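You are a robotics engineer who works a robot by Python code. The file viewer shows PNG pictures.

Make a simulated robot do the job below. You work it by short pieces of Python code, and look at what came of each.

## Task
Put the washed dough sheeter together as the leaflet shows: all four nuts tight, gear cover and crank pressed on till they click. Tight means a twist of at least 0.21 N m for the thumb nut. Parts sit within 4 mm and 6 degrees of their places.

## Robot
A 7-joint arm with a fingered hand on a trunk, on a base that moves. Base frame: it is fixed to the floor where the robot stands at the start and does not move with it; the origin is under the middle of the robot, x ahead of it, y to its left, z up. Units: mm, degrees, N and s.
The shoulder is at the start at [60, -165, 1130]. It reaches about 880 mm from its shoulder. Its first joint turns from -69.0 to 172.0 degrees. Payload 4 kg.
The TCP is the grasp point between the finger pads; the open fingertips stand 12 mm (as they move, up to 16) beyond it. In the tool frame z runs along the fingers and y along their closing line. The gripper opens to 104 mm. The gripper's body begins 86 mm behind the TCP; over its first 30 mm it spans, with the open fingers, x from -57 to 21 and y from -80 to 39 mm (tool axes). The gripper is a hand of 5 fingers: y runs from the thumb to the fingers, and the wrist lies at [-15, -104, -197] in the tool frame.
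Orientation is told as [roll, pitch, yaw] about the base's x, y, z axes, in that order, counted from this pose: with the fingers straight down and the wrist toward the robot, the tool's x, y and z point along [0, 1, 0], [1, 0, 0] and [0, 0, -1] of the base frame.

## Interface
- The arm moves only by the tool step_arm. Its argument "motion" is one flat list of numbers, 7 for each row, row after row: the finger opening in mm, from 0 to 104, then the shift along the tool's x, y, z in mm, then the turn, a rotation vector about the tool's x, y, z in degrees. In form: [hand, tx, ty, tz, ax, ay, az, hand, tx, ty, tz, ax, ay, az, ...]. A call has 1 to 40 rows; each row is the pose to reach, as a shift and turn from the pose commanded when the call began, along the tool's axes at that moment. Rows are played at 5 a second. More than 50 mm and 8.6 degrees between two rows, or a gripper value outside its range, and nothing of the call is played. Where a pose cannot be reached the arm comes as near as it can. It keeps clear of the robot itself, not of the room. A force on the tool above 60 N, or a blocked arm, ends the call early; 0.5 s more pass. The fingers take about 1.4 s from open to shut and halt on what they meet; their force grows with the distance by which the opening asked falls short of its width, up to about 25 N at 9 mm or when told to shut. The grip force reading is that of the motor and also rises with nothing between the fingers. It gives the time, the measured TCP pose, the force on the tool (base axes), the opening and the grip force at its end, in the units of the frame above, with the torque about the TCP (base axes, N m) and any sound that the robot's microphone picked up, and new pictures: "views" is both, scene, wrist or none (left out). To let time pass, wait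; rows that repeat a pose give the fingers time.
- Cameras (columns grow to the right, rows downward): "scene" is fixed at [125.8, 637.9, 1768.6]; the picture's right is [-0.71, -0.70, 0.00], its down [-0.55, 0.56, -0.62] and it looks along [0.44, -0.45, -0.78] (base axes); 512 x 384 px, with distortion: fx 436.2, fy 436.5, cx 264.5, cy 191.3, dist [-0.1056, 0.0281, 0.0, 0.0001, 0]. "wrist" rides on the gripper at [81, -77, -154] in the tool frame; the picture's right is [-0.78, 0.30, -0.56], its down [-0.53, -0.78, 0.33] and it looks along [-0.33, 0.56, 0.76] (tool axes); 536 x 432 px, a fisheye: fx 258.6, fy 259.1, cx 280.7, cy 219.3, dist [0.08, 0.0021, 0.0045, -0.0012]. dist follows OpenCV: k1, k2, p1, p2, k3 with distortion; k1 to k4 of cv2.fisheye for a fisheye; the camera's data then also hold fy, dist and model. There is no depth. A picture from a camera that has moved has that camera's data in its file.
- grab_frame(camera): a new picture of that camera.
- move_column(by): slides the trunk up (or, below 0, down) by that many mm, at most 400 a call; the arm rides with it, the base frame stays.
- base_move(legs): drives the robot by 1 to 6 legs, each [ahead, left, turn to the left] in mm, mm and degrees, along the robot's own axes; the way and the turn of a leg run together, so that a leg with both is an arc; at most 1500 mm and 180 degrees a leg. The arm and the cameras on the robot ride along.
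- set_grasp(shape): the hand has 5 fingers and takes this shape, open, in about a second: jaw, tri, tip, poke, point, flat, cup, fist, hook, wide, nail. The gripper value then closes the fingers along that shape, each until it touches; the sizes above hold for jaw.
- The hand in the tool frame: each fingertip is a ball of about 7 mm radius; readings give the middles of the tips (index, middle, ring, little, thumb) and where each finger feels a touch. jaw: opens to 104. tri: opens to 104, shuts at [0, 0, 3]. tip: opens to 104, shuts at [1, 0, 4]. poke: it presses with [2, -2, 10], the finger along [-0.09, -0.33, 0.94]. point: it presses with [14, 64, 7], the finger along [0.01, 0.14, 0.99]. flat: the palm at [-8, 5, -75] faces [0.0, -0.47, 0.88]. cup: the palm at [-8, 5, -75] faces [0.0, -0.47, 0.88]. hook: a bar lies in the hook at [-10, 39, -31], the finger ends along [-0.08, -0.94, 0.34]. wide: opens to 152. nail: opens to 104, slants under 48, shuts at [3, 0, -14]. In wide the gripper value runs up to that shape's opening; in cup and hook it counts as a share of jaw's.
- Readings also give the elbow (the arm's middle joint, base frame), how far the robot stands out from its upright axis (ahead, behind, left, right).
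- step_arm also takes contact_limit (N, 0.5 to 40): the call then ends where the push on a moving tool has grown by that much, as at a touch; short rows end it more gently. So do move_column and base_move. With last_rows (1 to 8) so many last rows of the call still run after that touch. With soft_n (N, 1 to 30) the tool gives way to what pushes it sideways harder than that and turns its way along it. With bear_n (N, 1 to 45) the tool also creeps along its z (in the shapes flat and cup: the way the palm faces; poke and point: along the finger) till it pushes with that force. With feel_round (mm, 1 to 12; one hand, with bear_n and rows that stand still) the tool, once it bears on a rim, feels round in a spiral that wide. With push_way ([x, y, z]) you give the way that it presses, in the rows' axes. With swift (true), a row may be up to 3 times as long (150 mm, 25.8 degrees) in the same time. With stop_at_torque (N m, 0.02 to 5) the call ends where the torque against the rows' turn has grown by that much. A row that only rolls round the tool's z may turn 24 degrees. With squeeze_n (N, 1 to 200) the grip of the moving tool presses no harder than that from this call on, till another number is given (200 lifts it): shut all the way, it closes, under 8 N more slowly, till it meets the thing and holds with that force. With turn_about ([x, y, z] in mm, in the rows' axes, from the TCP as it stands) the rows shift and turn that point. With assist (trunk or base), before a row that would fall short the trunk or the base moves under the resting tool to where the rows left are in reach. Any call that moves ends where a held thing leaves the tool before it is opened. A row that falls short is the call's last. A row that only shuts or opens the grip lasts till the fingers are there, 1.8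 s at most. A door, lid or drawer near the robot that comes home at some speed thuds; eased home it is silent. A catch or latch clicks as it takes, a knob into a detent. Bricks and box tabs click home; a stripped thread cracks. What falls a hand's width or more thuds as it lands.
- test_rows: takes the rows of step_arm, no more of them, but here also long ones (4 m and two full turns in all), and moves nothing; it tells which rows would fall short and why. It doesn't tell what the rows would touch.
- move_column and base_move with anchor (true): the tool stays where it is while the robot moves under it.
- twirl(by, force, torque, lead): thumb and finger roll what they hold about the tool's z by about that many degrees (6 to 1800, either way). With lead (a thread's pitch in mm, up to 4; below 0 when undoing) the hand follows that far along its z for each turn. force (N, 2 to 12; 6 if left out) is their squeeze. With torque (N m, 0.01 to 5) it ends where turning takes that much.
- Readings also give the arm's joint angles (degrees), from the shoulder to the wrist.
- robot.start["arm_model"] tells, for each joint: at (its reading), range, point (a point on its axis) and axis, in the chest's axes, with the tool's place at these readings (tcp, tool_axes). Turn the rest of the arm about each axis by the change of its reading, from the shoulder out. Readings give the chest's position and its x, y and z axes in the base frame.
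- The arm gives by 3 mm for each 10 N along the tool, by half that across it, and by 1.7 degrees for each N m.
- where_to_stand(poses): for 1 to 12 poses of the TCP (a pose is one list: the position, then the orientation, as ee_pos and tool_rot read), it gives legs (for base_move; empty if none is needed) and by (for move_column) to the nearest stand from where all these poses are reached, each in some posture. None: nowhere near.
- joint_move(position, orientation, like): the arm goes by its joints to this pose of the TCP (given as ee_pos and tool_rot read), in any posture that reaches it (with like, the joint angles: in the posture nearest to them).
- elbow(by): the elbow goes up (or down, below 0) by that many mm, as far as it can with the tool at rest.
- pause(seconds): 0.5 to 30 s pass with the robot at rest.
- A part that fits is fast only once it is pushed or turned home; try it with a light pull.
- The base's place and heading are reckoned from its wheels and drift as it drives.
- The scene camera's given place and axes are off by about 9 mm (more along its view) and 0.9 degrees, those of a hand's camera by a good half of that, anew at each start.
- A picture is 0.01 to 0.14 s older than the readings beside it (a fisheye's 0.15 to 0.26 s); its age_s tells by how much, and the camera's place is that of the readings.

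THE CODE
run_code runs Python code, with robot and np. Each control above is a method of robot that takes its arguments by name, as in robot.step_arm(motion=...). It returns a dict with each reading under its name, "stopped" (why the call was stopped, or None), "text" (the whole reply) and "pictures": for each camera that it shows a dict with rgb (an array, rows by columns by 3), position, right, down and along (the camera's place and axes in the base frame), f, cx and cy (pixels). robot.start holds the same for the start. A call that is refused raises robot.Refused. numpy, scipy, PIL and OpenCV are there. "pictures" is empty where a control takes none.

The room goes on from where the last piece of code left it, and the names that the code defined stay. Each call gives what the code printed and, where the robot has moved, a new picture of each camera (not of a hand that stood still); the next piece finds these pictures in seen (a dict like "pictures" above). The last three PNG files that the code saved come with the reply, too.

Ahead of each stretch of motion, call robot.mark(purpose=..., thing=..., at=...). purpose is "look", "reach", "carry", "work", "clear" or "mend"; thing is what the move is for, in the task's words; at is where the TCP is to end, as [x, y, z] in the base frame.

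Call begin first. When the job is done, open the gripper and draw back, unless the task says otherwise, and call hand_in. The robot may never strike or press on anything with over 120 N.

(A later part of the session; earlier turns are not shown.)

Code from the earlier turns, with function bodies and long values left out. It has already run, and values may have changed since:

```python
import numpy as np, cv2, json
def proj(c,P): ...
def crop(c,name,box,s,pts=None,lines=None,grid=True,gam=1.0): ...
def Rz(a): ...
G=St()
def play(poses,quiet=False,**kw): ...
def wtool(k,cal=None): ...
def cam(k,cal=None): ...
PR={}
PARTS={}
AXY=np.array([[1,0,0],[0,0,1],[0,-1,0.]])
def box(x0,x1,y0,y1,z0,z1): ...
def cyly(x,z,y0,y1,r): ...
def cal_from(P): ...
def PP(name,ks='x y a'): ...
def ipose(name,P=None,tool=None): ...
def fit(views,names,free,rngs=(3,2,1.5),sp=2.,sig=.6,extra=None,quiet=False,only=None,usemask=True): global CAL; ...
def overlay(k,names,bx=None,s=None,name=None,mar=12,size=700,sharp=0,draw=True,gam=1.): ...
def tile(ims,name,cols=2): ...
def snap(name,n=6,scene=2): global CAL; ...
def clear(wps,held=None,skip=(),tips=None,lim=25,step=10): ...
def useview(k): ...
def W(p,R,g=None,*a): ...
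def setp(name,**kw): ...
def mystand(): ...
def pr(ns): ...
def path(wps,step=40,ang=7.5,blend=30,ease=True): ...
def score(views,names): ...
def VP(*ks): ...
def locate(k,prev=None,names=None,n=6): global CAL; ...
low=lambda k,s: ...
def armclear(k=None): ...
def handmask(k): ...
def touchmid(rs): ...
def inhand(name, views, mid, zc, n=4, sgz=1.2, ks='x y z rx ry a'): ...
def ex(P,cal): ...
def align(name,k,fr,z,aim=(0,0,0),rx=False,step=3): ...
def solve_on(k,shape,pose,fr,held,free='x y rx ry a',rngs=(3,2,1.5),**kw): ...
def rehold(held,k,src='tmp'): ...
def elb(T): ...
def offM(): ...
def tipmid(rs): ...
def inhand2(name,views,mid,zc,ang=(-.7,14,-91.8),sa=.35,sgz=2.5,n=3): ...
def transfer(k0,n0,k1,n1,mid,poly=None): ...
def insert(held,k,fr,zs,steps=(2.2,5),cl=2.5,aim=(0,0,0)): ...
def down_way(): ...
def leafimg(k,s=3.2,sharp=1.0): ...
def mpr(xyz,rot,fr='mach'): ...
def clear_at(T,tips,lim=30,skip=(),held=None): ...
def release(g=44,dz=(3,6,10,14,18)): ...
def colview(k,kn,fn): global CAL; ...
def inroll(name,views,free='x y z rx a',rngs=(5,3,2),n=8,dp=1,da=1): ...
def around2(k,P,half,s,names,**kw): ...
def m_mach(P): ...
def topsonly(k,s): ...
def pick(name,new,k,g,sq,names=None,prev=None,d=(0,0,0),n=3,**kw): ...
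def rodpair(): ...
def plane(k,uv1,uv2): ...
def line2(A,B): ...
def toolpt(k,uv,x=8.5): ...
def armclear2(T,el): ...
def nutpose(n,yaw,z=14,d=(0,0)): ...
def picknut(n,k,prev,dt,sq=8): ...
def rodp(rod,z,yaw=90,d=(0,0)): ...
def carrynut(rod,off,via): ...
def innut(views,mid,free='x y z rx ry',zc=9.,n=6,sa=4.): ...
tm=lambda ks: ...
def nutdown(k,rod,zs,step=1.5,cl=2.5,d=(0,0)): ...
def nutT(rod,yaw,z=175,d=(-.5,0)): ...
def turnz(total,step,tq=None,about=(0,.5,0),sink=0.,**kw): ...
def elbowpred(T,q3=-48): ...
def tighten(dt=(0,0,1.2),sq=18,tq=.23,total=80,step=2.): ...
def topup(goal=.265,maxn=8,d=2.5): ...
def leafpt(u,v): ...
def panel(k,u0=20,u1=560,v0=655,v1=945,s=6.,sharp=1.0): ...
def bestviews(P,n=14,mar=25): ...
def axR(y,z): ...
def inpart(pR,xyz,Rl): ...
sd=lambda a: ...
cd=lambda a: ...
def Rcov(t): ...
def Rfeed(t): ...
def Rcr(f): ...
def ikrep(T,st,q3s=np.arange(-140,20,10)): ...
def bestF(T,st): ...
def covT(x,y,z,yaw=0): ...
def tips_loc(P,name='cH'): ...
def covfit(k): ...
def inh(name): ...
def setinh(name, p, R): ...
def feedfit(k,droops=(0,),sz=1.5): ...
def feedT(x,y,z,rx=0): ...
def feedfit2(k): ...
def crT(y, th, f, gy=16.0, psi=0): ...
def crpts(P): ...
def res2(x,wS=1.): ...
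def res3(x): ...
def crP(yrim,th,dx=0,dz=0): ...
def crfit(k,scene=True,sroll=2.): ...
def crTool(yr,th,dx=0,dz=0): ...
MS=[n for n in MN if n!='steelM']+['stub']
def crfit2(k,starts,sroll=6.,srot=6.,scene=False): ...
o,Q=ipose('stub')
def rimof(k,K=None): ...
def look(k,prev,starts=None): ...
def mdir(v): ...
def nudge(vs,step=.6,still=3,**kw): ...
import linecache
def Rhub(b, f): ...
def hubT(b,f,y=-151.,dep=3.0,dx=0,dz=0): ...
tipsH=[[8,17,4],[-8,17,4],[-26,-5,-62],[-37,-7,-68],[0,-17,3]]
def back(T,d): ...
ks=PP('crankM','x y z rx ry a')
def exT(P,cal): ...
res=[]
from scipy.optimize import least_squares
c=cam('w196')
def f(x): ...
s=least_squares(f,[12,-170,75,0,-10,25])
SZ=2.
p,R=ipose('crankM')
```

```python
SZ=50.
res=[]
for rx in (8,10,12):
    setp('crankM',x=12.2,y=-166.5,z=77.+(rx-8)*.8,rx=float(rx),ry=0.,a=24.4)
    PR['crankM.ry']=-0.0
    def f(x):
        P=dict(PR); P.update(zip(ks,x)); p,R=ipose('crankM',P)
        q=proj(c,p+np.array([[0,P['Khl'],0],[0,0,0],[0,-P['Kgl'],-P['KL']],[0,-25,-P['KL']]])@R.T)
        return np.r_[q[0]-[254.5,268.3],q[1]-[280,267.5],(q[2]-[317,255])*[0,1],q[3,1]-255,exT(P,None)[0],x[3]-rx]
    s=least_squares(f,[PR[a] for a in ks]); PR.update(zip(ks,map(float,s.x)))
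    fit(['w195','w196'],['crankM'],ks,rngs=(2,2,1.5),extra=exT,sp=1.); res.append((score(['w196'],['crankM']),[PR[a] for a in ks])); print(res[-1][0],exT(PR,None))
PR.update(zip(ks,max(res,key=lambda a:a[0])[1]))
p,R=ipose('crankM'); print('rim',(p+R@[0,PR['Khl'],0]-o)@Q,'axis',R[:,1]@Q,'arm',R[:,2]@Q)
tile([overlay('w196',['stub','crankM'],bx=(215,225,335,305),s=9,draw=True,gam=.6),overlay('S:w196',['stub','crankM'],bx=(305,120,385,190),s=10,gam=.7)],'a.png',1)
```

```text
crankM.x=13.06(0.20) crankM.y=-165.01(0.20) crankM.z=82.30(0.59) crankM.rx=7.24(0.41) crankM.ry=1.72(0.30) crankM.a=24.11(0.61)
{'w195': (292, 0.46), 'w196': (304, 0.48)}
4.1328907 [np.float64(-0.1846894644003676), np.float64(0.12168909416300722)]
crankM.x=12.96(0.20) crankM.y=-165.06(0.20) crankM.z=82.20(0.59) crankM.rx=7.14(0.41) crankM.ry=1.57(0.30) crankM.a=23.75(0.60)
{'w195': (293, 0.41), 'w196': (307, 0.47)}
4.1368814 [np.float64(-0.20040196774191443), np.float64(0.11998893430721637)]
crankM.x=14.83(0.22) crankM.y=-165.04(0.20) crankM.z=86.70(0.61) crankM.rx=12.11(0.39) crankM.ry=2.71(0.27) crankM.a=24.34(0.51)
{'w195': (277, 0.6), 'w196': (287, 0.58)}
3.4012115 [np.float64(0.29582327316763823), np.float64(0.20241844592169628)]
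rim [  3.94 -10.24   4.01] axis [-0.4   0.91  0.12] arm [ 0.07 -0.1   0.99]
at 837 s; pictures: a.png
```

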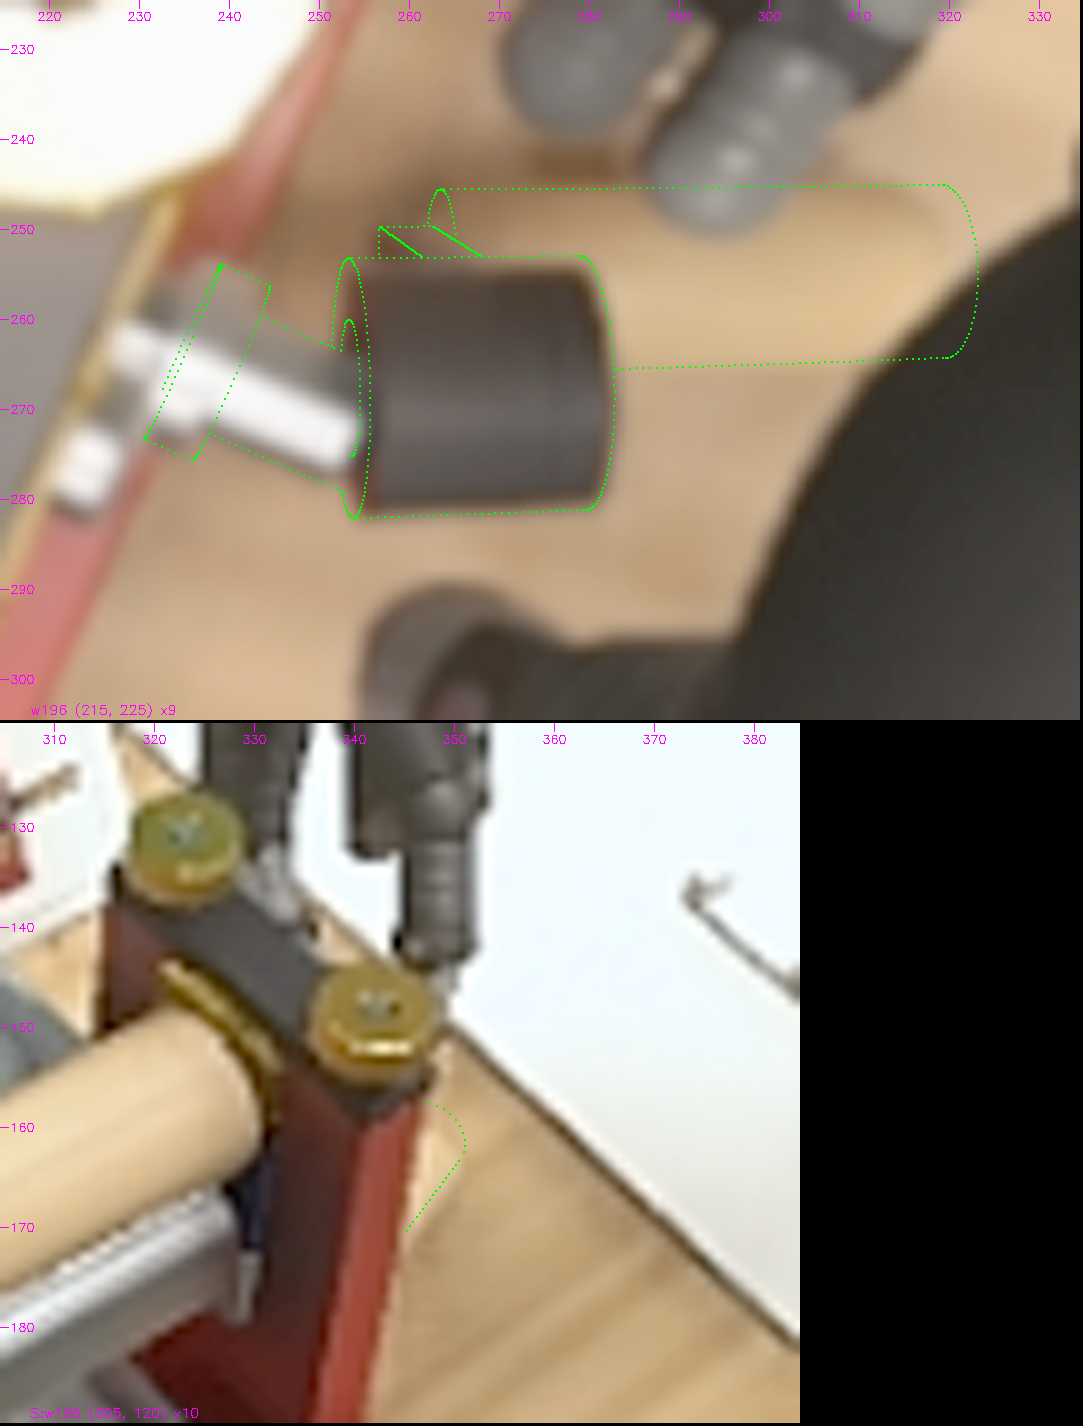

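```python
def exT(P,cal):
    p,R=ipose('crankM',P); pm,Rm=ipose('mach',P)
    z=((p+R@[0,-55,-P['KL']]-pm)@Rm)[2]-P['Kgr']+6
    return [z/1.5]
PARTS['crank0']=PARTS['crank']
PARTS['crank']=lambda P:[cyly(0,0,0,P['Khl'],P['Khr']),box(-P['Kaw'],P['Kaw'],0,P['Kat'],-P['KL']-P['Ke'],0),cyly(0,-P['KL'],-P['Kgl'],0,P['Kgr']),('o',np.array([0,P['Khl'],0.]),AXY,np.array([P['Kor'],P['Kor'],0.]))]
setp('crankM',x=12.3,y=-166.3,z=79.3,rx=6.5,ry=1.2,a=24.)
fit(['w195','w196'],['crankM'],ks,rngs=(2,1.5,1.5),extra=exT,sp=1.); print(score(['w196'],['crankM']),exT(PR,None))
p,R=ipose('crankM'); print('rim',(p+R@[0,PR['Khl'],0]-o)@Q,'axis',R[:,1]@Q,'arm',R[:,2]@Q)
useview('w196')
def hubG(pR,b=27,f=10,y=10.8,dep=3.0):
    p,R=pR; Rt=R@Rhub(b,f); return p+R@[0,y,0]-Rt@[0,0,dep],Rt
tipsO=[[8.5,26,4],[-8.5,26,4],[-26,-5,-62],[-37,-7,-68],[0,-26,3]]
for b in (20,27,35):
  for f in (5,10):
    T=hubG(ipose('crankM'),b,f); T2=hubG(crP(-135,90),b,f)
    print(b,f,round(bestF(T,mystand())[0]),round(bestF(T2,mystand())[0])); clear([W(*back(T,12)),W(*T)],tips=tipsO,lim=14,step=4); clear_at(T2,tipsH,lim=14,skip=('crankM',))
overlay('w196',['stub','crankM'],bx=(215,225,335,305),s=9,draw=True,gam=.6,name='a.png');
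```

```text
crankM.x=12.69(0.27) crankM.y=-165.93(0.28) crankM.z=79.09(1.18) crankM.rx=5.87(0.40) crankM.ry=1.95(0.29) crankM.a=25.46(0.56)
{'w195': (293, 0.45), 'w196': (298, 0.44)}
4.114335 [np.float64(-0.8328802466219033)]
rim [  3.06 -11.34   0.42] axis [-0.42  0.9   0.1 ] arm [ 0.07 -0.08  0.99]
offset [-2.06 -0.45 -1.27] [ 0.33  0.48 -0.44]
20 5 22 15
clearance {'frR/fing': (2.3, '14/14'), 'frR/palm': (13.6, '14/14'), 'whR/fing': (6.5, '14/14'), 'steelM/fing': (13.1, '14/14'), 'steelM/thumb': (11.6, '14/14'), 'blR/fing': (8.3, '12/14'), 'rBR/fing': (10.5, '14/14'), 'barR/fing': (4.0, '14/14'), 'barR/palm': (8.5, '14/14'), 'nBR/fing': (8.9, '13/14'), 'nBR/palm': (10.3, '14/14'), 'crankM/fing': (8.7, '14/14'), 'crankM/thumb': (5.2, '14/14')}
clearance {'frR/fing': (9.7, '6/6'), 'whR/fing': (5.9, '6/6'), 'steelM/fing': (3.1, '6/6'), 'steelM/thumb': (2.0, '6/6'), 'blR/fing': (5.9, '1/6'), 'blR/thumb': (13.6, '2/6'), 'woodM/fing': (7.9, '1/6'), 'woodM/thumb': (11.5, '2/6'), 'yeR/fing': (6.3, '1/6'), 'yeR/thumb': (13.6, '1/6'), 'barR/fing': (7.2, '6/6'), 'barR/palm': (11.3, '6/6'), 'nBR/fing': (8.3, '3/6'), 'nBR/palm': (8.1, '6/6')}
20 10 23 14
clearance {'frR/fing': (5.0, '13/13'), 'whR/fing': (6.6, '13/13'), 'steelM/fing': (13.2, '13/13'), 'steelM/thumb': (11.6, '13/13'), 'blR/fing': (8.6, '12/13'), 'rBR/fing': (12.1, '13/13'), 'barR/fing': (10.8, '13/13'), 'crankM/fing': (8.7, '13/13'), 'crankM/thumb': (5.2, '13/13')}
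clearance {'frR/fing': (10.2, '1/6'), 'whR/fing': (5.9, '6/6'), 'steelM/fing': (3.2, '6/6'), 'steelM/thumb': (2.0, '6/6'), 'blR/fing': (5.9, '1/6'), 'blR/thumb': (13.6, '2/6'), 'woodM/fing': (8.0, '1/6'), 'woodM/thumb': (11.5, '2/6'), 'yeR/fing': (6.2, '1/6'), 'yeR/thumb': (13.6, '1/6'), 'barR/fing': (11.6, '1/6'), 'nBR/fing': (12.4, '1/6')}
27 5 27 20
clearance {'frR/fing': (1.3, '14/14'), 'frR/palm': (12.7, '14/14'), 'whR/fing': (6.3, '14/14'), 'steelM/fing': (12.8, '14/14'), 'steelM/thumb': (11.9, '14/14'), 'blR/fing': (8.8, '12/14'), 'rBR/fing': (9.9, '14/14'), 'barR/fing': (8.3, '14/14'), 'barR/palm': (10.6, '14/14'), 'nBR/palm': (12.4, '14/14'), 'crankM/fing': (8.4, '14/14'), 'crankM/thumb': (5.5, '14/14')}
clearance {'frR/fing': (10.3, '1/6'), 'whR/fing': (6.0, '6/6'), 'steelM/fing': (2.1, '5/6'), 'steelM/thumb': (2.3, '6/6'), 'blR/fing': (6.0, '1/6'), 'blR/thumb': (13.6, '3/6'), 'woodM/fing': (7.5, '1/6'), 'woodM/thumb': (10.6, '5/6'), 'yeR/fing': (6.4, '1/6'), 'yeR/thumb': (13.6, '1/6'), 'barR/fing': (9.2, '2/6'), 'barR/palm': (12.9, '6/6'), 'nBR/fing': (11.1, '1/6'), 'nBR/palm': (11.3, '6/6')}
27 10 28 19
clearance {'frR/fing': (4.0, '13/13'), 'whR/fing': (6.4, '13/13'), 'steelM/fing': (12.9, '13/13'), 'steelM/thumb': (11.9, '13/13'), 'blR/fing': (9.3, '11/13'), 'rBR/fing': (11.7, '13/13'), 'crankM/fing': (8.5, '13/13'), 'crankM/thumb': (5.5, '13/13')}
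clearance {'frR/fing': (10.3, '1/6'), 'whR/fing': (6.0, '6/6'), 'steelM/fing': (2.6, '5/6'), 'steelM/thumb': (2.3, '6/6'), 'blR/fing': (6.0, '1/6'), 'blR/thumb': (13.6, '3/6'), 'woodM/fing': (7.7, '1/6'), 'woodM/thumb': (11.2, '2/6'), 'yeR/fing': (6.7, '1/6'), 'yeR/thumb': (13.6, '1/6'), 'barR/fing': (12.4, '1/6')}
35 5 34 27
clearance {'frR/fing': (0.5, '14/14'), 'whR/fing': (6.5, '14/14'), 'steelM/fing': (12.5, '14/14'), 'steelM/thumb': (12.3, '14/14'), 'blR/fing': (9.5, '11/14'), 'rBR/fing': (9.4, '14/14'), 'crankM/fing': (8.1, '14/14'), 'crankM/thumb': (5.8, '14/14')}
clearance {'frR/fing': (10.3, '1/6'), 'whR/fing': (6.0, '6/6'), 'steelM/fing': (0.6, '5/6'), 'steelM/thumb': (2.6, '6/6'), 'blR/fing': (6.0, '1/6'), 'blR/thumb': (13.5, '3/6'), 'woodM/fing': (7.2, '1/6'), 'woodM/thumb': (10.1, '4/6'), 'yeR/fing': (6.6, '1/6'), 'yeR/thumb': (13.5, '1/6'), 'barR/fing': (10.4, '1/6'), 'nBR/thumb': (12.1, '6/6')}
35 10 35 26
clearance {'frR/fing': (3.1, '13/13'), 'whR/fing': (6.4, '13/13'), 'steelM/fing': (12.6, '13/13'), 'steelM/thumb': (12.3, '13/13'), 'blR/fing': (10.2, '10/13'), 'rBR/fing': (11.4, '13/13'), 'crankM/fing': (8.1, '13/13'), 'crankM/thumb': (5.8, '13/13')}
clearance {'frR/fing': (10.3, '1/6'), 'whR/fing': (6.0, '6/6'), 'steelM/fing': (1.1, '5/6'), 'steelM/thumb': (2.6, '6/6'), 'blR/fing': (6.0, '1/6'), 'blR/thumb': (13.5, '3/6'), 'woodM/fing': (7.3, '1/6'), 'woodM/thumb': (10.8, '2/6'), 'yeR/fing': (7.2, '1/6'), 'yeR/thumb': (13.5, '1/6')}
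at 837 s; pictures: a.png
```

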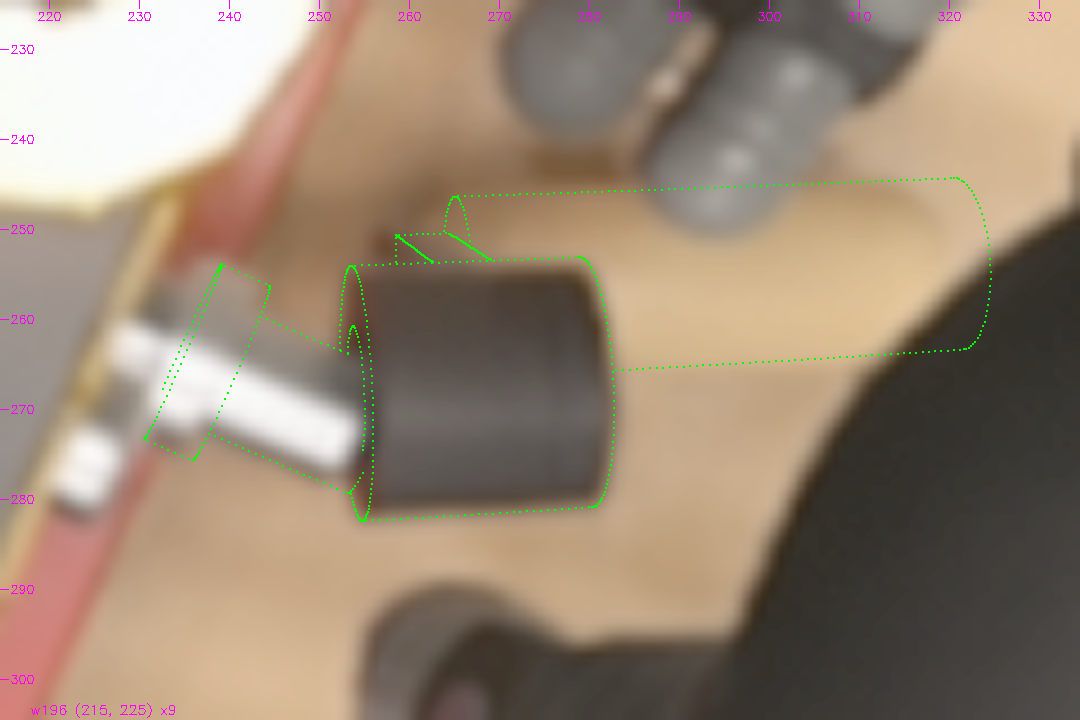

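```python
def crskew(yaw):
    p,R=ipose('crankM'); cpt=p+R@[0,11,0]; R2=Rz(yaw)@R; return cpt-R2@[0,11,0],R2
TG=hubG(crskew(-3),27,13,10.3,2.0)
wps=[W(*back(TG,13),38,12),W(*TG,38,6)]
clear(wps,tips=tipsO,lim=12,step=3)
robot.mark(purpose='mend',thing='crank',at=[float(v) for v in wps[-1][0]])
ps=path(wps,step=12,ang=6,blend=6,ease=True); ps+=[ps[-1]]*2
r=play(ps,contact_limit=3)
snap('w197'); G.views['w197']['inst']=[n for n in G.views['w197']['inst'] if n!='steelM']+['stub']
locate('w197','w196',MS,3)
fit(['w196','w197'],['crankM'],ks,rngs=(3,2,1.5),extra=exT,sp=1.)
p,R=ipose('crankM'); print('rim',(p+R@[0,PR['Khl'],0]-o)@Q,'axis',R[:,1]@Q,'arm',R[:,2]@Q)
tp,tR=wtool('w197'); print('tips in crank',((tp+np.array(r['fingertips'])[[0,1,4]]@tR.T-p)@R).round(1),'hub centre in tool',((p+R@[0,10.3,0]-tp)@tR).round(1))
tile([around2('w197',p+R@[0,5,0],55,7,['crankM','stub'],gam=.7),around2('w197',p+R@[0,5,0],55,7,['crankM','stub'],draw=False,gam=.6)],'a.png',2)
```

```text
clearance {'frR/fing': (8.4, '11/11'), 'whR/fing': (7.8, '11/11'), 'steelM/thumb': (11.3, '11/11'), 'blR/fing': (11.3, '10/11'), 'crankM/fing': (8.1, '11/11'), 'crankM/thumb': (5.4, '11/11')}
time_s:839.6 | ee_pos:[558.0, -58.9, 917.6] | tool_rot:[19.3, 28.3, 14.3] | ft_force:[0.0, 0.4, -0.2] | torque:[0.01, 0.02, -0.01] | finger_gap:39.3 | grip_force:0.1 | joint angles:[79.2, 74.2, -77.3, 116.3, 94.4, -76.1, 47.3]   {'mean force': [-0.06, -0.2, 0.24], "joints allow a turn about the tool's z of": [160.0, -140.0]}
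w197 [-1.65 -0.04 -1.4   0.27  0.13  0.2 ] [5.17, 3.8, 3.57]
crankM.x=12.14(0.18) crankM.y=-166.43(0.19) crankM.z=76.61(0.82) crankM.rx=5.58(0.45) crankM.ry=1.63(0.33) crankM.a=25.65(0.61)
{'w196': (289, 0.39), 'w197': (211, 0.36)}
rim [  2.42 -11.86  -2.17] axis [-0.43  0.9   0.1 ] arm [ 0.07 -0.08  0.99]
tips in crank [[ 25.8  18.1  -9.6]
 [ 23.    1.4 -13.1]
 [-23.7  12.9  13.9]] hub centre in tool [-1.7  0.1  4.5]
at 840 s; pictures: scene, wrist, a.png
```

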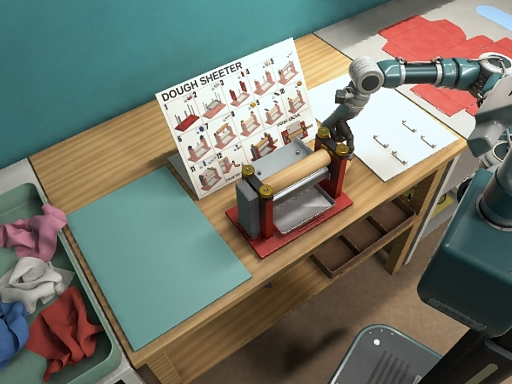

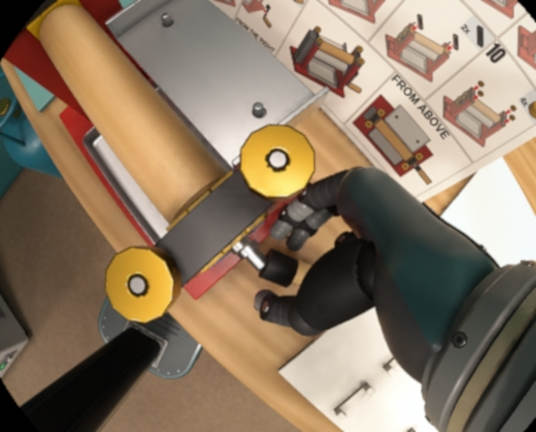

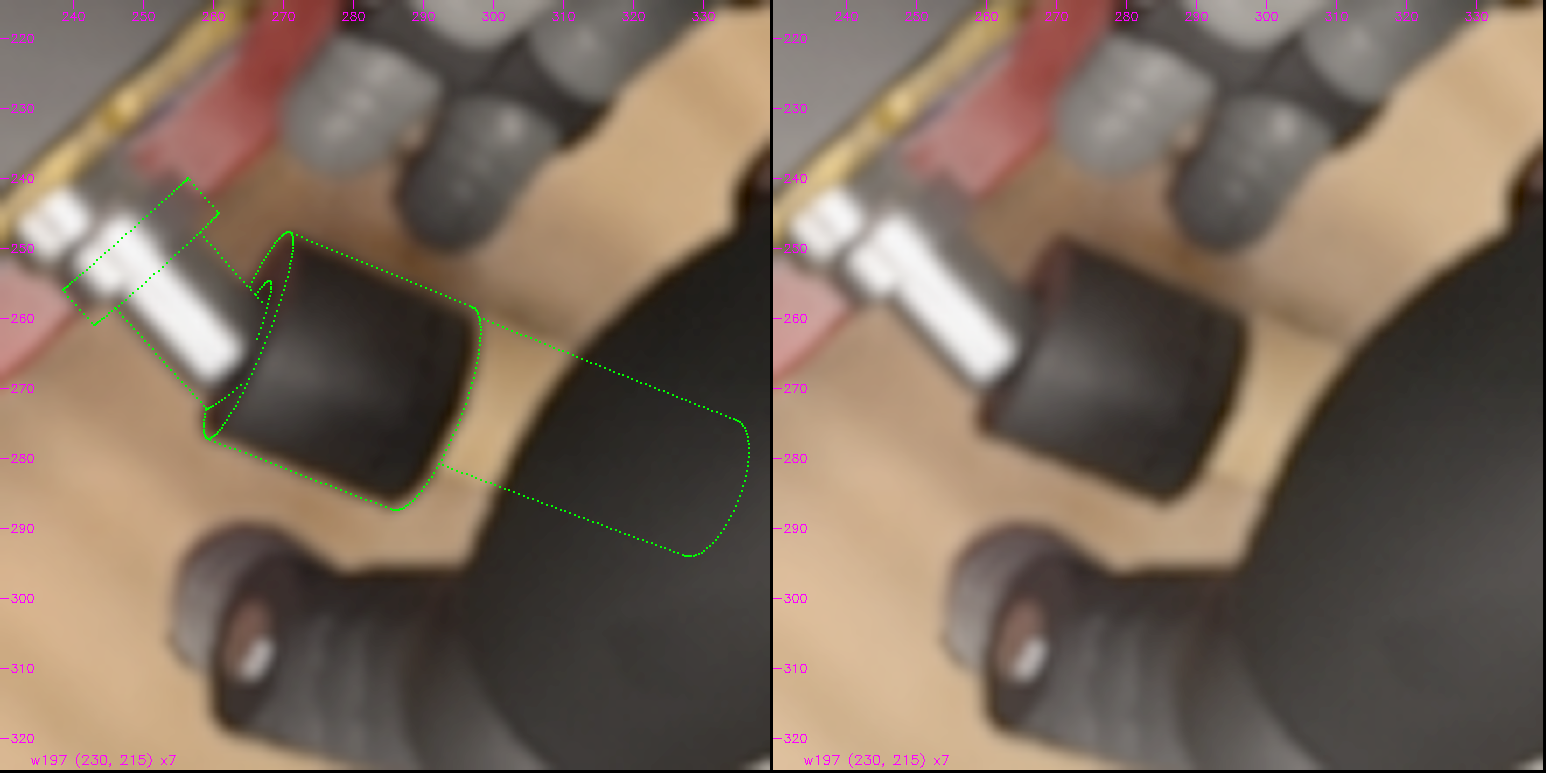

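```python
p1=G.p+G.R@[-0.8,0,1.9]
robot.mark(purpose='mend',thing='crank',at=[float(v) for v in p1])
r=play([(p1,G.R,38),(p1,G.R,9),(p1,G.R,9)],squeeze_n=6)
r=play([(p1,G.R,9)]*3,squeeze_n=19)
print(r['fingertips'],r['touch'])
snap('w198'); G.views['w198']['inst']=[n for n in G.views['w198']['inst'] if n!='steelM']+['stub']
locate('w198','w197',MS,2)
CM197=[PR[a] for a in ks]
fit(['w198'],['crankM'],ks,rngs=(3,2,1.5),extra=exT,sp=1.)
p,R=ipose('crankM'); print('rim',(p+R@[0,PR['Khl'],0]-o)@Q,'axis',R[:,1]@Q,'arm',R[:,2]@Q)
tp,tR=wtool('w198'); print('tips in crank',((tp+np.array(r['fingertips'])[[0,1,4]]@tR.T-p)@R).round(1),'hub centre in tool',((p+R@[0,10.3,0]-tp)@tR).round(1))
tile([around2('w198',p+R@[0,5,0],55,7,['crankM','stub'],gam=.7),around2('w198',p+R@[0,5,0],55,7,['crankM','stub'],draw=False,gam=.6)],'a.png',2)
```

```text
time_s:841.3 | ee_pos:[555.8, -59.7, 915.7] | tool_rot:[19.3, 28.3, 14.3] | ft_force:[-0.3, 0.5, -0.2] | torque:[0.03, -0.01, 0.0] | finger_gap:17.7 | grip_force:5.9 | joint angles:[79.0, 74.3, -77.4, 116.5, 94.2, -75.8, 47.4]   {'mean force': [-0.01, -0.03, 0.11], 'touch': [[7.1, 10.2, 3.1], [-9.7, 10.4, 3.9], None, None, [0.0, -12.4, 3.9]], "joints allow a turn about the tool's z of": [160.0, -140.0]}
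time_s:842.4 | ee_pos:[555.8, -59.6, 915.9] | tool_rot:[19.3, 28.3, 14.3] | ft_force:[0.8, 0.1, 0.3] | torque:[-0.03, -0.02, 0.02] | finger_gap:14.6 | grip_force:10.7 | joint angles:[79.1, 74.3, -77.4, 116.5, 94.2, -75.9, 47.4]   {'mean force': [0.04, 0.11, -0.24], 'touch': [[4.4, 10.1, 2.8], [-7.8, 10.3, 6.7], None, None, [-0.5, -9.6, 4.8]], "joints allow a turn about the tool's z of": [160.0, -140.0]}
[[9.0, 10.8, 3.1], [-9.0, 13.3, 4.0], [-25.3, -4.0, -66.6], [-37.0, -5.9, -70.4], [1.4, -13.4, 2.0]] [[4.4, 10.1, 2.8], [-7.8, 10.3, 6.7], None, None, [-0.5, -9.6, 4.8]]
w198 [-1.34  0.23 -1.79  0.3   0.09  0.11] [5.16, 3.89]
crankM.x=13.26(0.74) crankM.y=-166.25(0.61) crankM.z=78.51(1.55) crankM.rx=3.63(1.55) crankM.ry=2.81(1.34) crankM.a=26.47(2.22)
{'w198': (100, 0.48)}
rim [  3.25 -11.77  -1.01] axis [-0.44  0.89  0.06] arm [ 0.07 -0.03  1.  ]
tips in crank [[ 10.7  19.7  -4.4]
 [  9.7   2.7 -10.6]
 [-12.   13.1   5.1]] hub centre in tool [-0.7 -0.3  0.8]
at 842 s; pictures: scene, wrist, a.png
```

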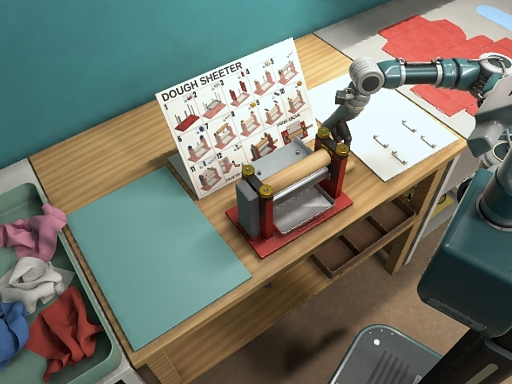

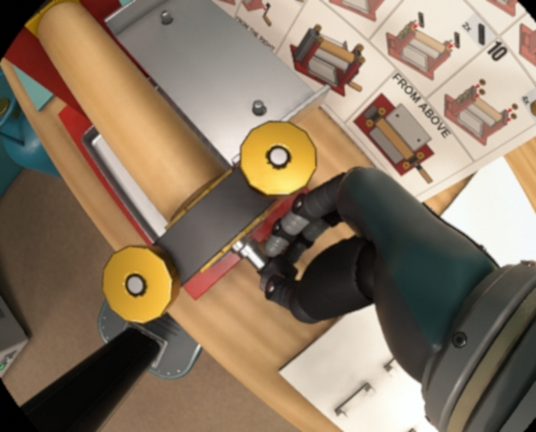

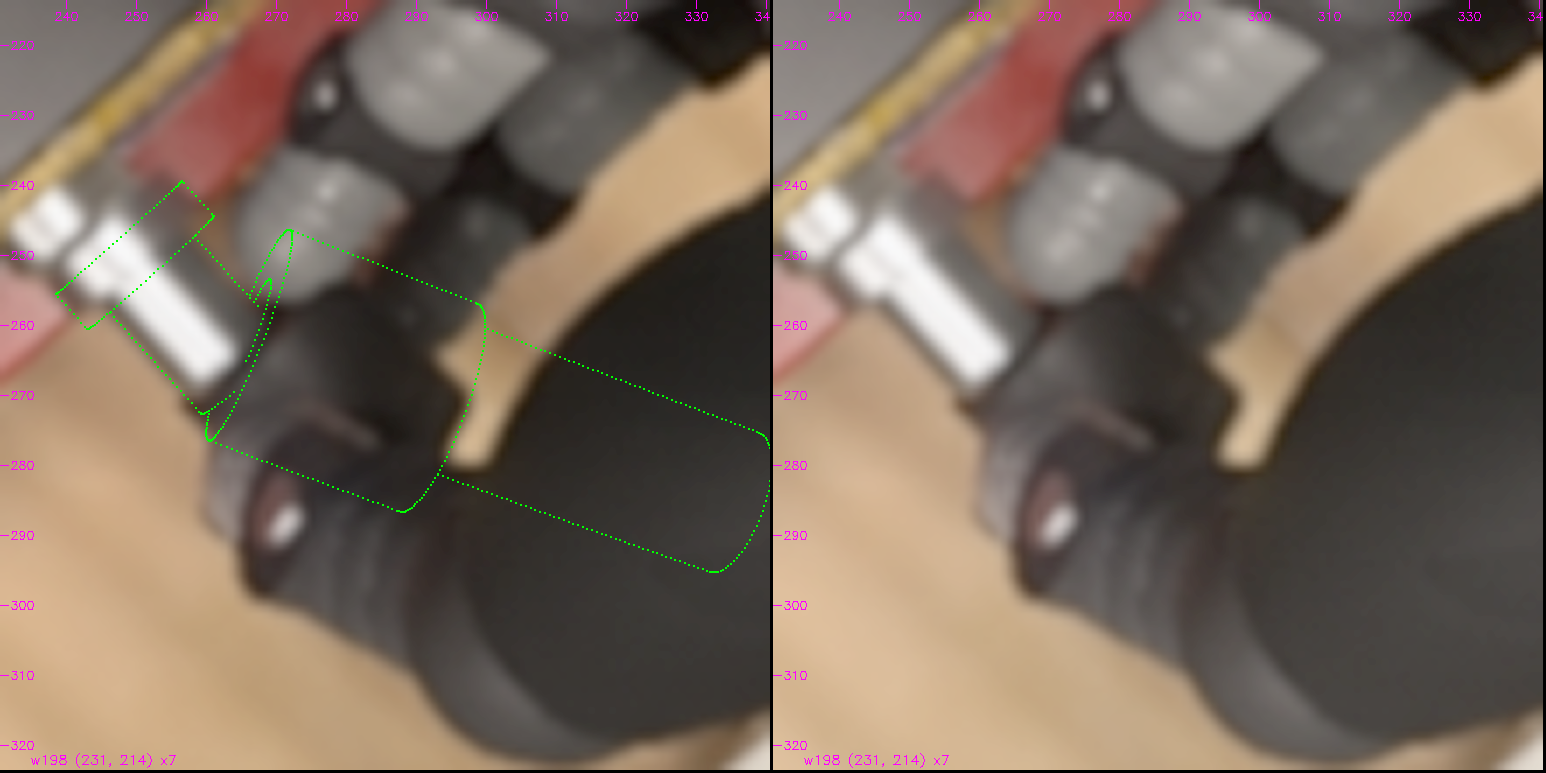

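```python
snap('w199',10); G.views['w199']['inst']=[n for n in G.views['w199']['inst'] if n!='steelM']+['stub']; PR.update(zip(VP('w199'),[PR[a] for a in VP('w198')])); CAL=cal_from(PR)
c=cam('w199'); tp,tR=wtool('w199')
pts=proj(c,tp+np.array(r['fingertips'])[[0,1,4]]@tR.T); pt2=proj(c,tp+np.array([t for t in r['touch'] if t])@tR.T)
crop(c,'a.png',(235,225,315,305),13,pts=np.vstack([pts,pt2]),gam=.5)
crop(G.views['w199']['S'],'b.png',(305,110,385,190),10,gam=.7)
print(((tp+np.array(r['fingertips'])[[0,1,4]]@tR.T-o)@Q).round(1)); print(((tp+np.array([t for t in r['touch'] if t])@tR.T-o)@Q).round(1))
```

```text
[[ 13.4  -8.7  -6. ]
 [ 19.6 -24.2 -13.3]
 [ -3.2 -25.    4.1]]
[[ 14.2 -13.3  -6.8]
 [ 15.4 -24.  -13.8]
 [ -1.3 -25.   -0.6]]
at 842 s; pictures: a.png, b.png
```

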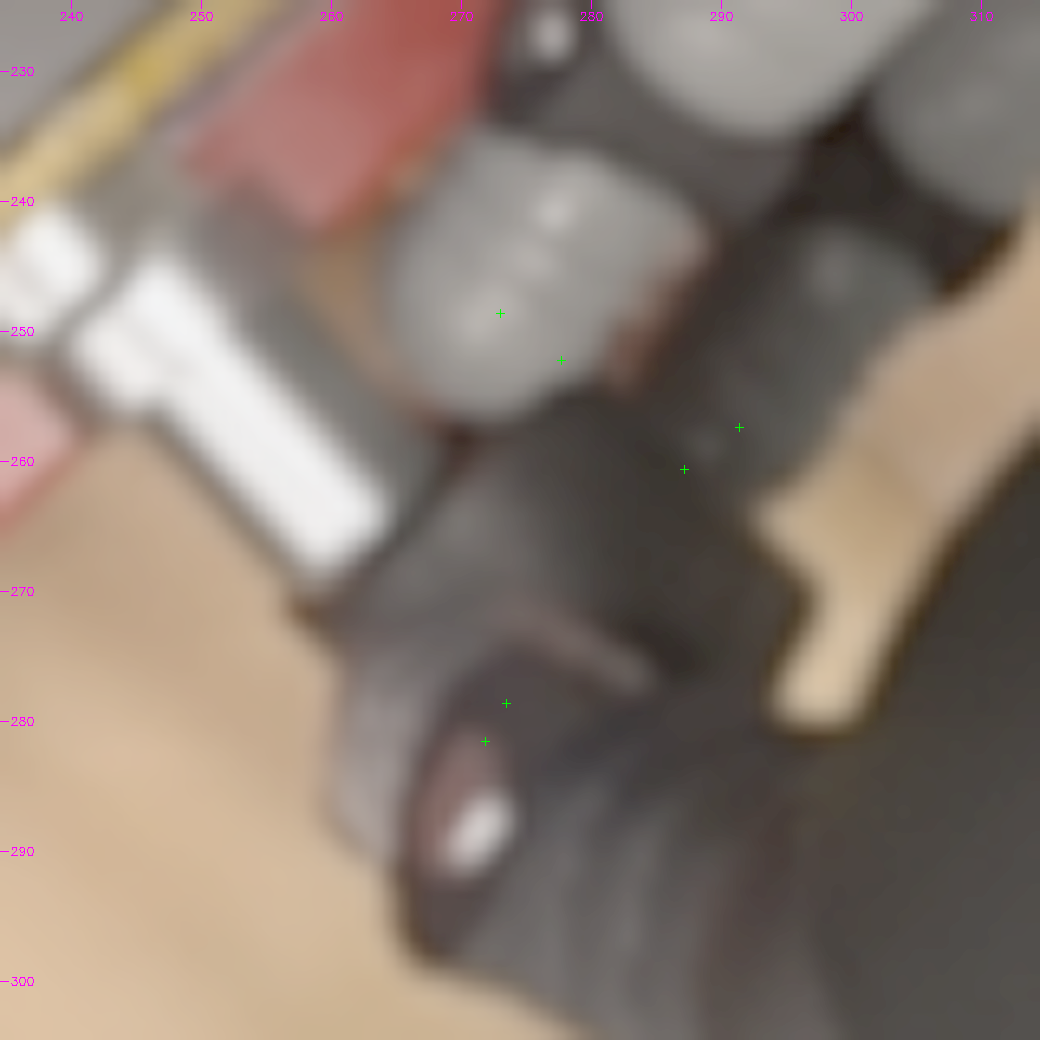

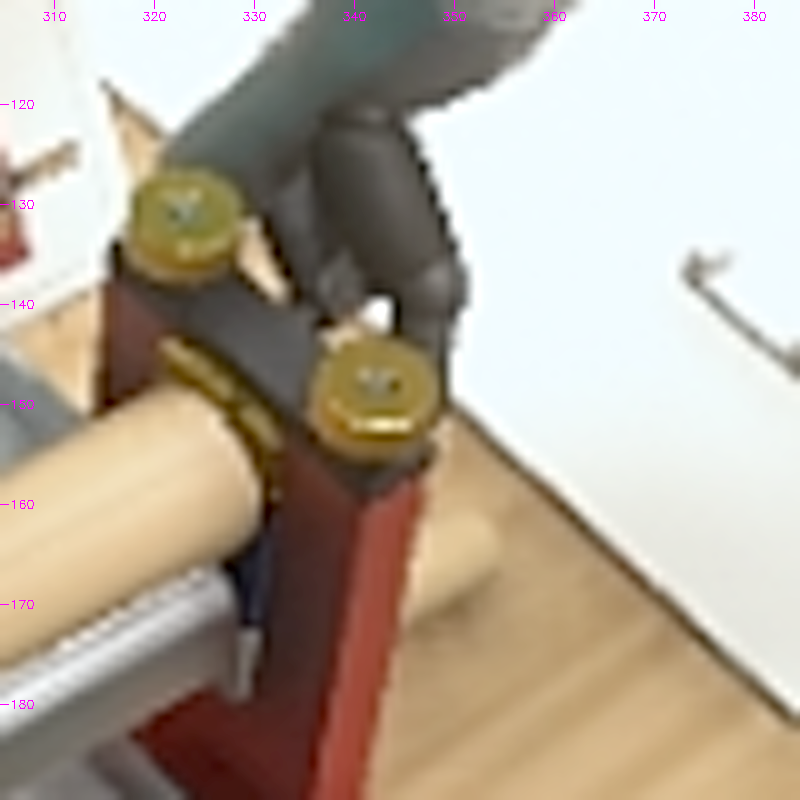

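```python
r=robot.grab_frame(camera='wrist'); 
for k_ in ('fingertips','touch','finger_gap','grip_force','ft_force'): print(k_,r.get(k_))
for r_,_,_ in G.log[-3:]: print(r_['time_s'],r_['fingertips'],r_.get('touch'),r_['finger_gap'])
TT=np.array(G.last['fingertips'])[[0,1,4]]
c=cam('w199'); cs=cam('S:w199')
def cdist(pt,P):
    # distance of a point (crank frame) to the hub cylinder
    rr=np.hypot(pt[0],pt[2])-P['Khr']; yy=max(pt[1]-P['Khl'],-pt[1])
    return np.hypot(max(rr,0),max(yy,0)) if (rr>0 or yy>0) else max(rr,yy)
def cons(P):
    p,R=ipose('crankM',P); tp,tR=wtool('w199'); t=(tp+TT@tR.T-p)@R
    return [(cdist(x,P)-5.8)/.7 for x in t]+[exT(P,None)[0]]
def f(x):
    P=dict(PR); P.update(zip(ks,x)); p,R=ipose('crankM',P)
    qs=proj(cs,p+np.array([[0,-55,-P['KL']]])@R.T)[0]
    q=proj(c,p+np.array([[0,P['Khl'],0],[0,0,0]])@R.T)
    return np.r_[cons(P),(qs-[350.3,165.6])/.7,(q[0]-[267.5,262])/2,(q[1]-[288,279])/2]
for x0 in ([3,-170,68,0,25,10],[3,-170,75,0,10,10]):
    s=least_squares(f,x0); print(s.x.round(1),s.fun.round(1))
PR.update(zip(ks,map(float,s.x)))
tile([overlay('w199',['stub','crankM'],bx=(235,225,335,305),s=9,draw=True,gam=.5),overlay('S:w199',['stub','crankM'],bx=(315,130,385,190),s=12,gam=.7)],'a.png',1)
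```

```text
fingertips None
touch None
finger_gap None
grip_force None
ft_force None
839.6 [[7.8, 27.1, 4.0], [-9.5, 26.9, 3.9], [-25.7, -7.8, -54.6], [-35.0, -7.8, -61.4], [0.1, -27.4, 3.1]] None 39.3
841.3 [[7.8, 15.1, 4.1], [-9.3, 15.1, 4.9], [-25.1, -5.9, -61.3], [-36.1, -7.7, -66.4], [0.4, -17.9, 3.2]] [[7.1, 10.2, 3.1], [-9.7, 10.4, 3.9], None, None, [0.0, -12.4, 3.9]] 17.7
842.4 [[9.0, 10.8, 3.1], [-9.0, 13.3, 4.0], [-25.3, -4.0, -66.6], [-37.0, -5.9, -70.4], [1.4, -13.4, 2.0]] [[4.4, 10.1, 2.8], [-7.8, 10.3, 6.7], None, None, [-0.5, -9.6, 4.8]] 14.6
[   4.9 -169.8   68.6   -1.3   -2.2   14.7] [-1.3 -0.5 -0.3 -3.5  1.6 -3.  -2.2  1.6 -0.9  0.6]
[   3.1 -170.4   68.9    2.   -16.    -1.3] [-0.8 -1.2 -1.  -3.6  1.4 -2.8 -0.3 -0.1 -1.4  1.7]
at 842 s; pictures: a.png
```

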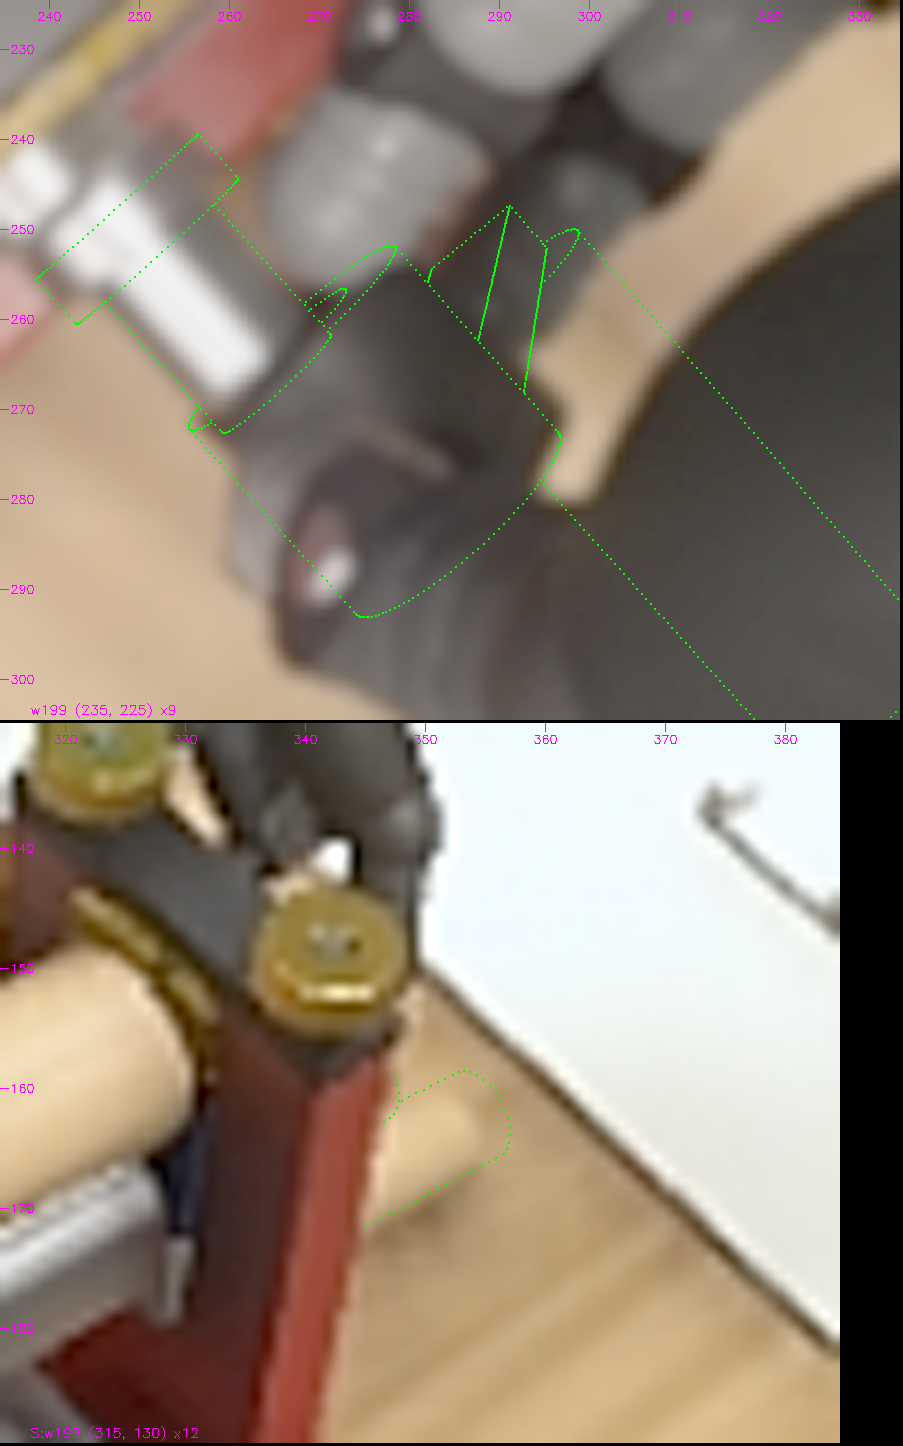

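```python
pm,Rm=ipose('mach')
def lowpts(P):
    p,R=ipose('crankM',P)
    z=[((p+R@[0,y,-P['KL']]-pm)@Rm)[2]-P['Kgr']+6 for y in(-11,-55)]+[((p+R@[x,y,-P['KL']-P['Ke']]-pm)@Rm)[2]+6 for x in(-6,6) for y in (0,6.8)]
    return np.array(z)
def ray(c,uv):
    # numeric back-projection
    from scipy.optimize import least_squares as ls
    g=lambda a: c['position']+100*(np.array(c['along'])+a[0]*np.array(c['right'])+a[1]*np.array(c['down']))
    s=ls(lambda a: proj(c,g(a)[None])[0]-uv,[0,0]); d=g(s.x)-c['position']; return d/np.linalg.norm(d)
def lined(c,d,a,u):
    n=np.cross(d,u); return abs((a-c['position'])@n)/np.linalg.norm(n)
def ptd(c,d,a): return np.linalg.norm(np.cross(d,a-c['position']))
hub_e=[ray(c,np.array(u,float)) for u in [(283,256),(292.5,264.5),(296.5,269.5),(257,271.5),(259.5,275)]]
han_e=[ray(c,np.array(u,float)) for u in [(301,256.5),(309,262.5)]]
end_e=[ray(c,np.array(u,float)) for u in [(296.8,272.5),(294,278)]]
s_side=[ray(cs,np.array(u,float)) for u in [(349,163.0),(347,171.3),(350,169.3)]]; s_end=[ray(cs,np.array(u,float)) for u in [(353.5,162),(354.7,165)]]
ang=np.linspace(0,2*np.pi,180)
def f(x):
    P=dict(PR); P.update(zip(ks,x)); p,R=ipose('crankM',P); u=R[:,1]; h=p+R@[0,0,-P['KL']]
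    tp,tR=wtool('w199'); t=(tp+TT@tR.T-p)@R
    circ=p+np.c_[np.cos(ang),0*ang,np.sin(ang)]*P['Khr']@R.T
    rr=[(cdist(x_,P)-5.0)/.6 for x_ in t]+[min(lowpts(P).min(),0)/1.]
    rr+=[(lined(c,d,p,u)-P['Khr'])/.4 for d in hub_e]+[(lined(c,d,h,u)-P['Kgr'])/1. for d in han_e]
    rr+=[np.linalg.norm(np.cross(d,circ-c['position']),axis=1).min()/.4 for d in end_e]
    rr+=[(lined(cs,d,h,u)-P['Kgr'])/1.5 for d in s_side]+[(ptd(cs,d,h-55*u)-P['Kgr'])/1.5 for d in s_end]
    return np.array(rr)
out=[]
for x0 in ([5,-170,70,-10,0,12],[5,-170,70,0,15,12],[5,-170,70,0,-15,12],[5,-170,75,0,0,12]):
    s=least_squares(f,x0,diff_step=None,x_scale=1.); out.append((s.cost,s.x)); print(round(s.cost,1),s.x.round(1),s.fun.round(1))
PR.update(zip(ks,map(float,min(out,key=lambda a:a[0])[1]))); print(lowpts(PR).round(1))
p,R=ipose('crankM'); print('rim',(p+R@[0,PR['Khl'],0]-o)@Q,'axis',R[:,1]@Q,'arm',R[:,2]@Q)
print('tips in crank',((tp+TT@tR.T-p)@R).round(1),'hub centre in tool',((p+R@[0,10.3,0]-tp)@tR).round(1), 'axis in tool',R[:,1]@tR)
tile([overlay('w199',['stub','crankM'],bx=(235,225,335,305),s=9,draw=True,gam=.5),overlay('S:w199',['stub','crankM'],bx=(315,130,385,190),s=12,gam=.7)],'a.png',1)
```

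```text
27.0 [   3.8 -170.7   70.9   -7.2  -12.5   -0.8] [-0.2 -1.7 -0.  -0.7 -1.4  2.1  1.9  0.5  1.1  0.8  3.2  1.2  0.6 -4.4  0.8  0.5 -2.4  0.9]
27.0 [   3.8 -170.7   70.9   -7.2  -12.5   -0.8] [-0.2 -1.7 -0.  -0.7 -1.4  2.1  1.9  0.5  1.1  0.8  3.2  1.2  0.6 -4.4  0.8  0.5 -2.4  0.9]
27.0 [   3.8 -170.7   70.9   -7.2  -12.5   -0.8] [-0.2 -1.7 -0.  -0.7 -1.4  2.1  1.9  0.5  1.1  0.8  3.2  1.2  0.6 -4.4  0.8  0.5 -2.4  0.9]
28.0 [   4.3 -169.5   70.6    1.8  -13.2   -1. ] [-1.4 -1.5 -1.6 -4.4 -1.4  1.5  0.9 -0.6  0.3 -0.5  1.7  0.7  0.4 -3.6  0.7  0.  -2.4 -1.3]
[-0.7  4.8  2.1  1.3  4.7  3.9]
rim [  4.32 -14.07 -12.67] axis [ 0.04  0.99 -0.12] arm [-0.21  0.13  0.97]
tips in crank [[10.2 26.7  5.2]
 [14.9 12.5 -5.2]
 [-3.6  8.6 16.4]] hub centre in tool [-5.4 -0.7 10.8] axis in tool [0.86 0.47 0.19]
Traceback (most recent call last):
  File "code356", line 34, in <module>
    tile([overlay('w199',['stub','crankM'],bx=(235,225,335,305),s=9,draw=True,gam=.5),overlay('S:w199',['stub','crankM'],bx=(315,130,385,190),s=12,gam=.7)],'a.png',1)
          ~~~~~~~^^^^^^^^^^^^^^^^^^^^^^^^^^^^^^^^^^^^^^^^^^^^^^^^^^^^^^^^^^^^^^^^^^^^
  File "code11", line 188, in overlay
    c=cam(k); smp=vissamples(k,names,.8,False); H,W=c['rgb'].shape[:2]
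                  ~~~~~~~~~~^^^^^^^^^^^^^^^^^^
  File "code11", line 128, in vissamples
    Ta,Na,Ia=cast(allp,c['position'],ray(c,q+.04*nr)); Tb,Nb,Ib=cast(allp,c['position'],ray(c,q-.04*nr))
                                     ~~~^^^^^^^^^^^^
  File "code356", line 10, in ray
    s=ls(lambda a: proj(c,g(a)[None])[0]-uv,[0,0]); d=g(s.x)-c['position']; return d/np.linalg.norm(d)
ValueError: `f0` passed has more than 1 dimension.
at 842 s; pictures: none, as the robot has not moved
```

```python
import ast
def restore(name,before=356):
    found=None
    for k in sorted([k for k in linecache.cache if k.startswith('code') and k[4:].isdigit()],key=lambda k:int(k[4:])):
        if int(k[4:])>=before: break
        src=''.join(linecache.cache[k][2])
        try: tree=ast.parse(src)
        except Exception: continue
        for n in tree.body:
            if isinstance(n,ast.FunctionDef) and n.name==name: found=(k,ast.get_source_segment(src,n))
    print(found); exec(found[1],globals())
restore('ray')
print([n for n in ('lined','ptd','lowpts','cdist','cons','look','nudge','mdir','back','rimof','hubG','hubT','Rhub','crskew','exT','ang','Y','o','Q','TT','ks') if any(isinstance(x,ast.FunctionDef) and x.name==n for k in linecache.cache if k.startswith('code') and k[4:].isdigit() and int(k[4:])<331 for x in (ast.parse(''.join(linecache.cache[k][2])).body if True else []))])
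tile([overlay('w199',['stub','crankM'],bx=(235,225,335,305),s=9,draw=True,gam=.5),overlay('S:w199',['stub','crankM'],bx=(315,130,385,190),s=12,gam=.7)],'a.png',1)
```

```text
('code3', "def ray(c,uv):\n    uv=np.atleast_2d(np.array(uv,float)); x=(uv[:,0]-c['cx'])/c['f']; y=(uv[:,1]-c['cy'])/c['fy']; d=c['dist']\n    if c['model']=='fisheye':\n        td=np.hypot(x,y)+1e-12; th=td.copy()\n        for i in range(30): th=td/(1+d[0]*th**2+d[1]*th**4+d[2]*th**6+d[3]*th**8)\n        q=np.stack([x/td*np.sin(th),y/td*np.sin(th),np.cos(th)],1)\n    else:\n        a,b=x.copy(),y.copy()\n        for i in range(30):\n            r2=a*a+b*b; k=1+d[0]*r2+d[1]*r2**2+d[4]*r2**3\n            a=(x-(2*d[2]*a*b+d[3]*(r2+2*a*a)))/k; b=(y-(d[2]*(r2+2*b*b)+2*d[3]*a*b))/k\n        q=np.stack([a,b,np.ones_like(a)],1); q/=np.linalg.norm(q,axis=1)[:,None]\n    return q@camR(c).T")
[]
at 842 s; pictures: a.png
```

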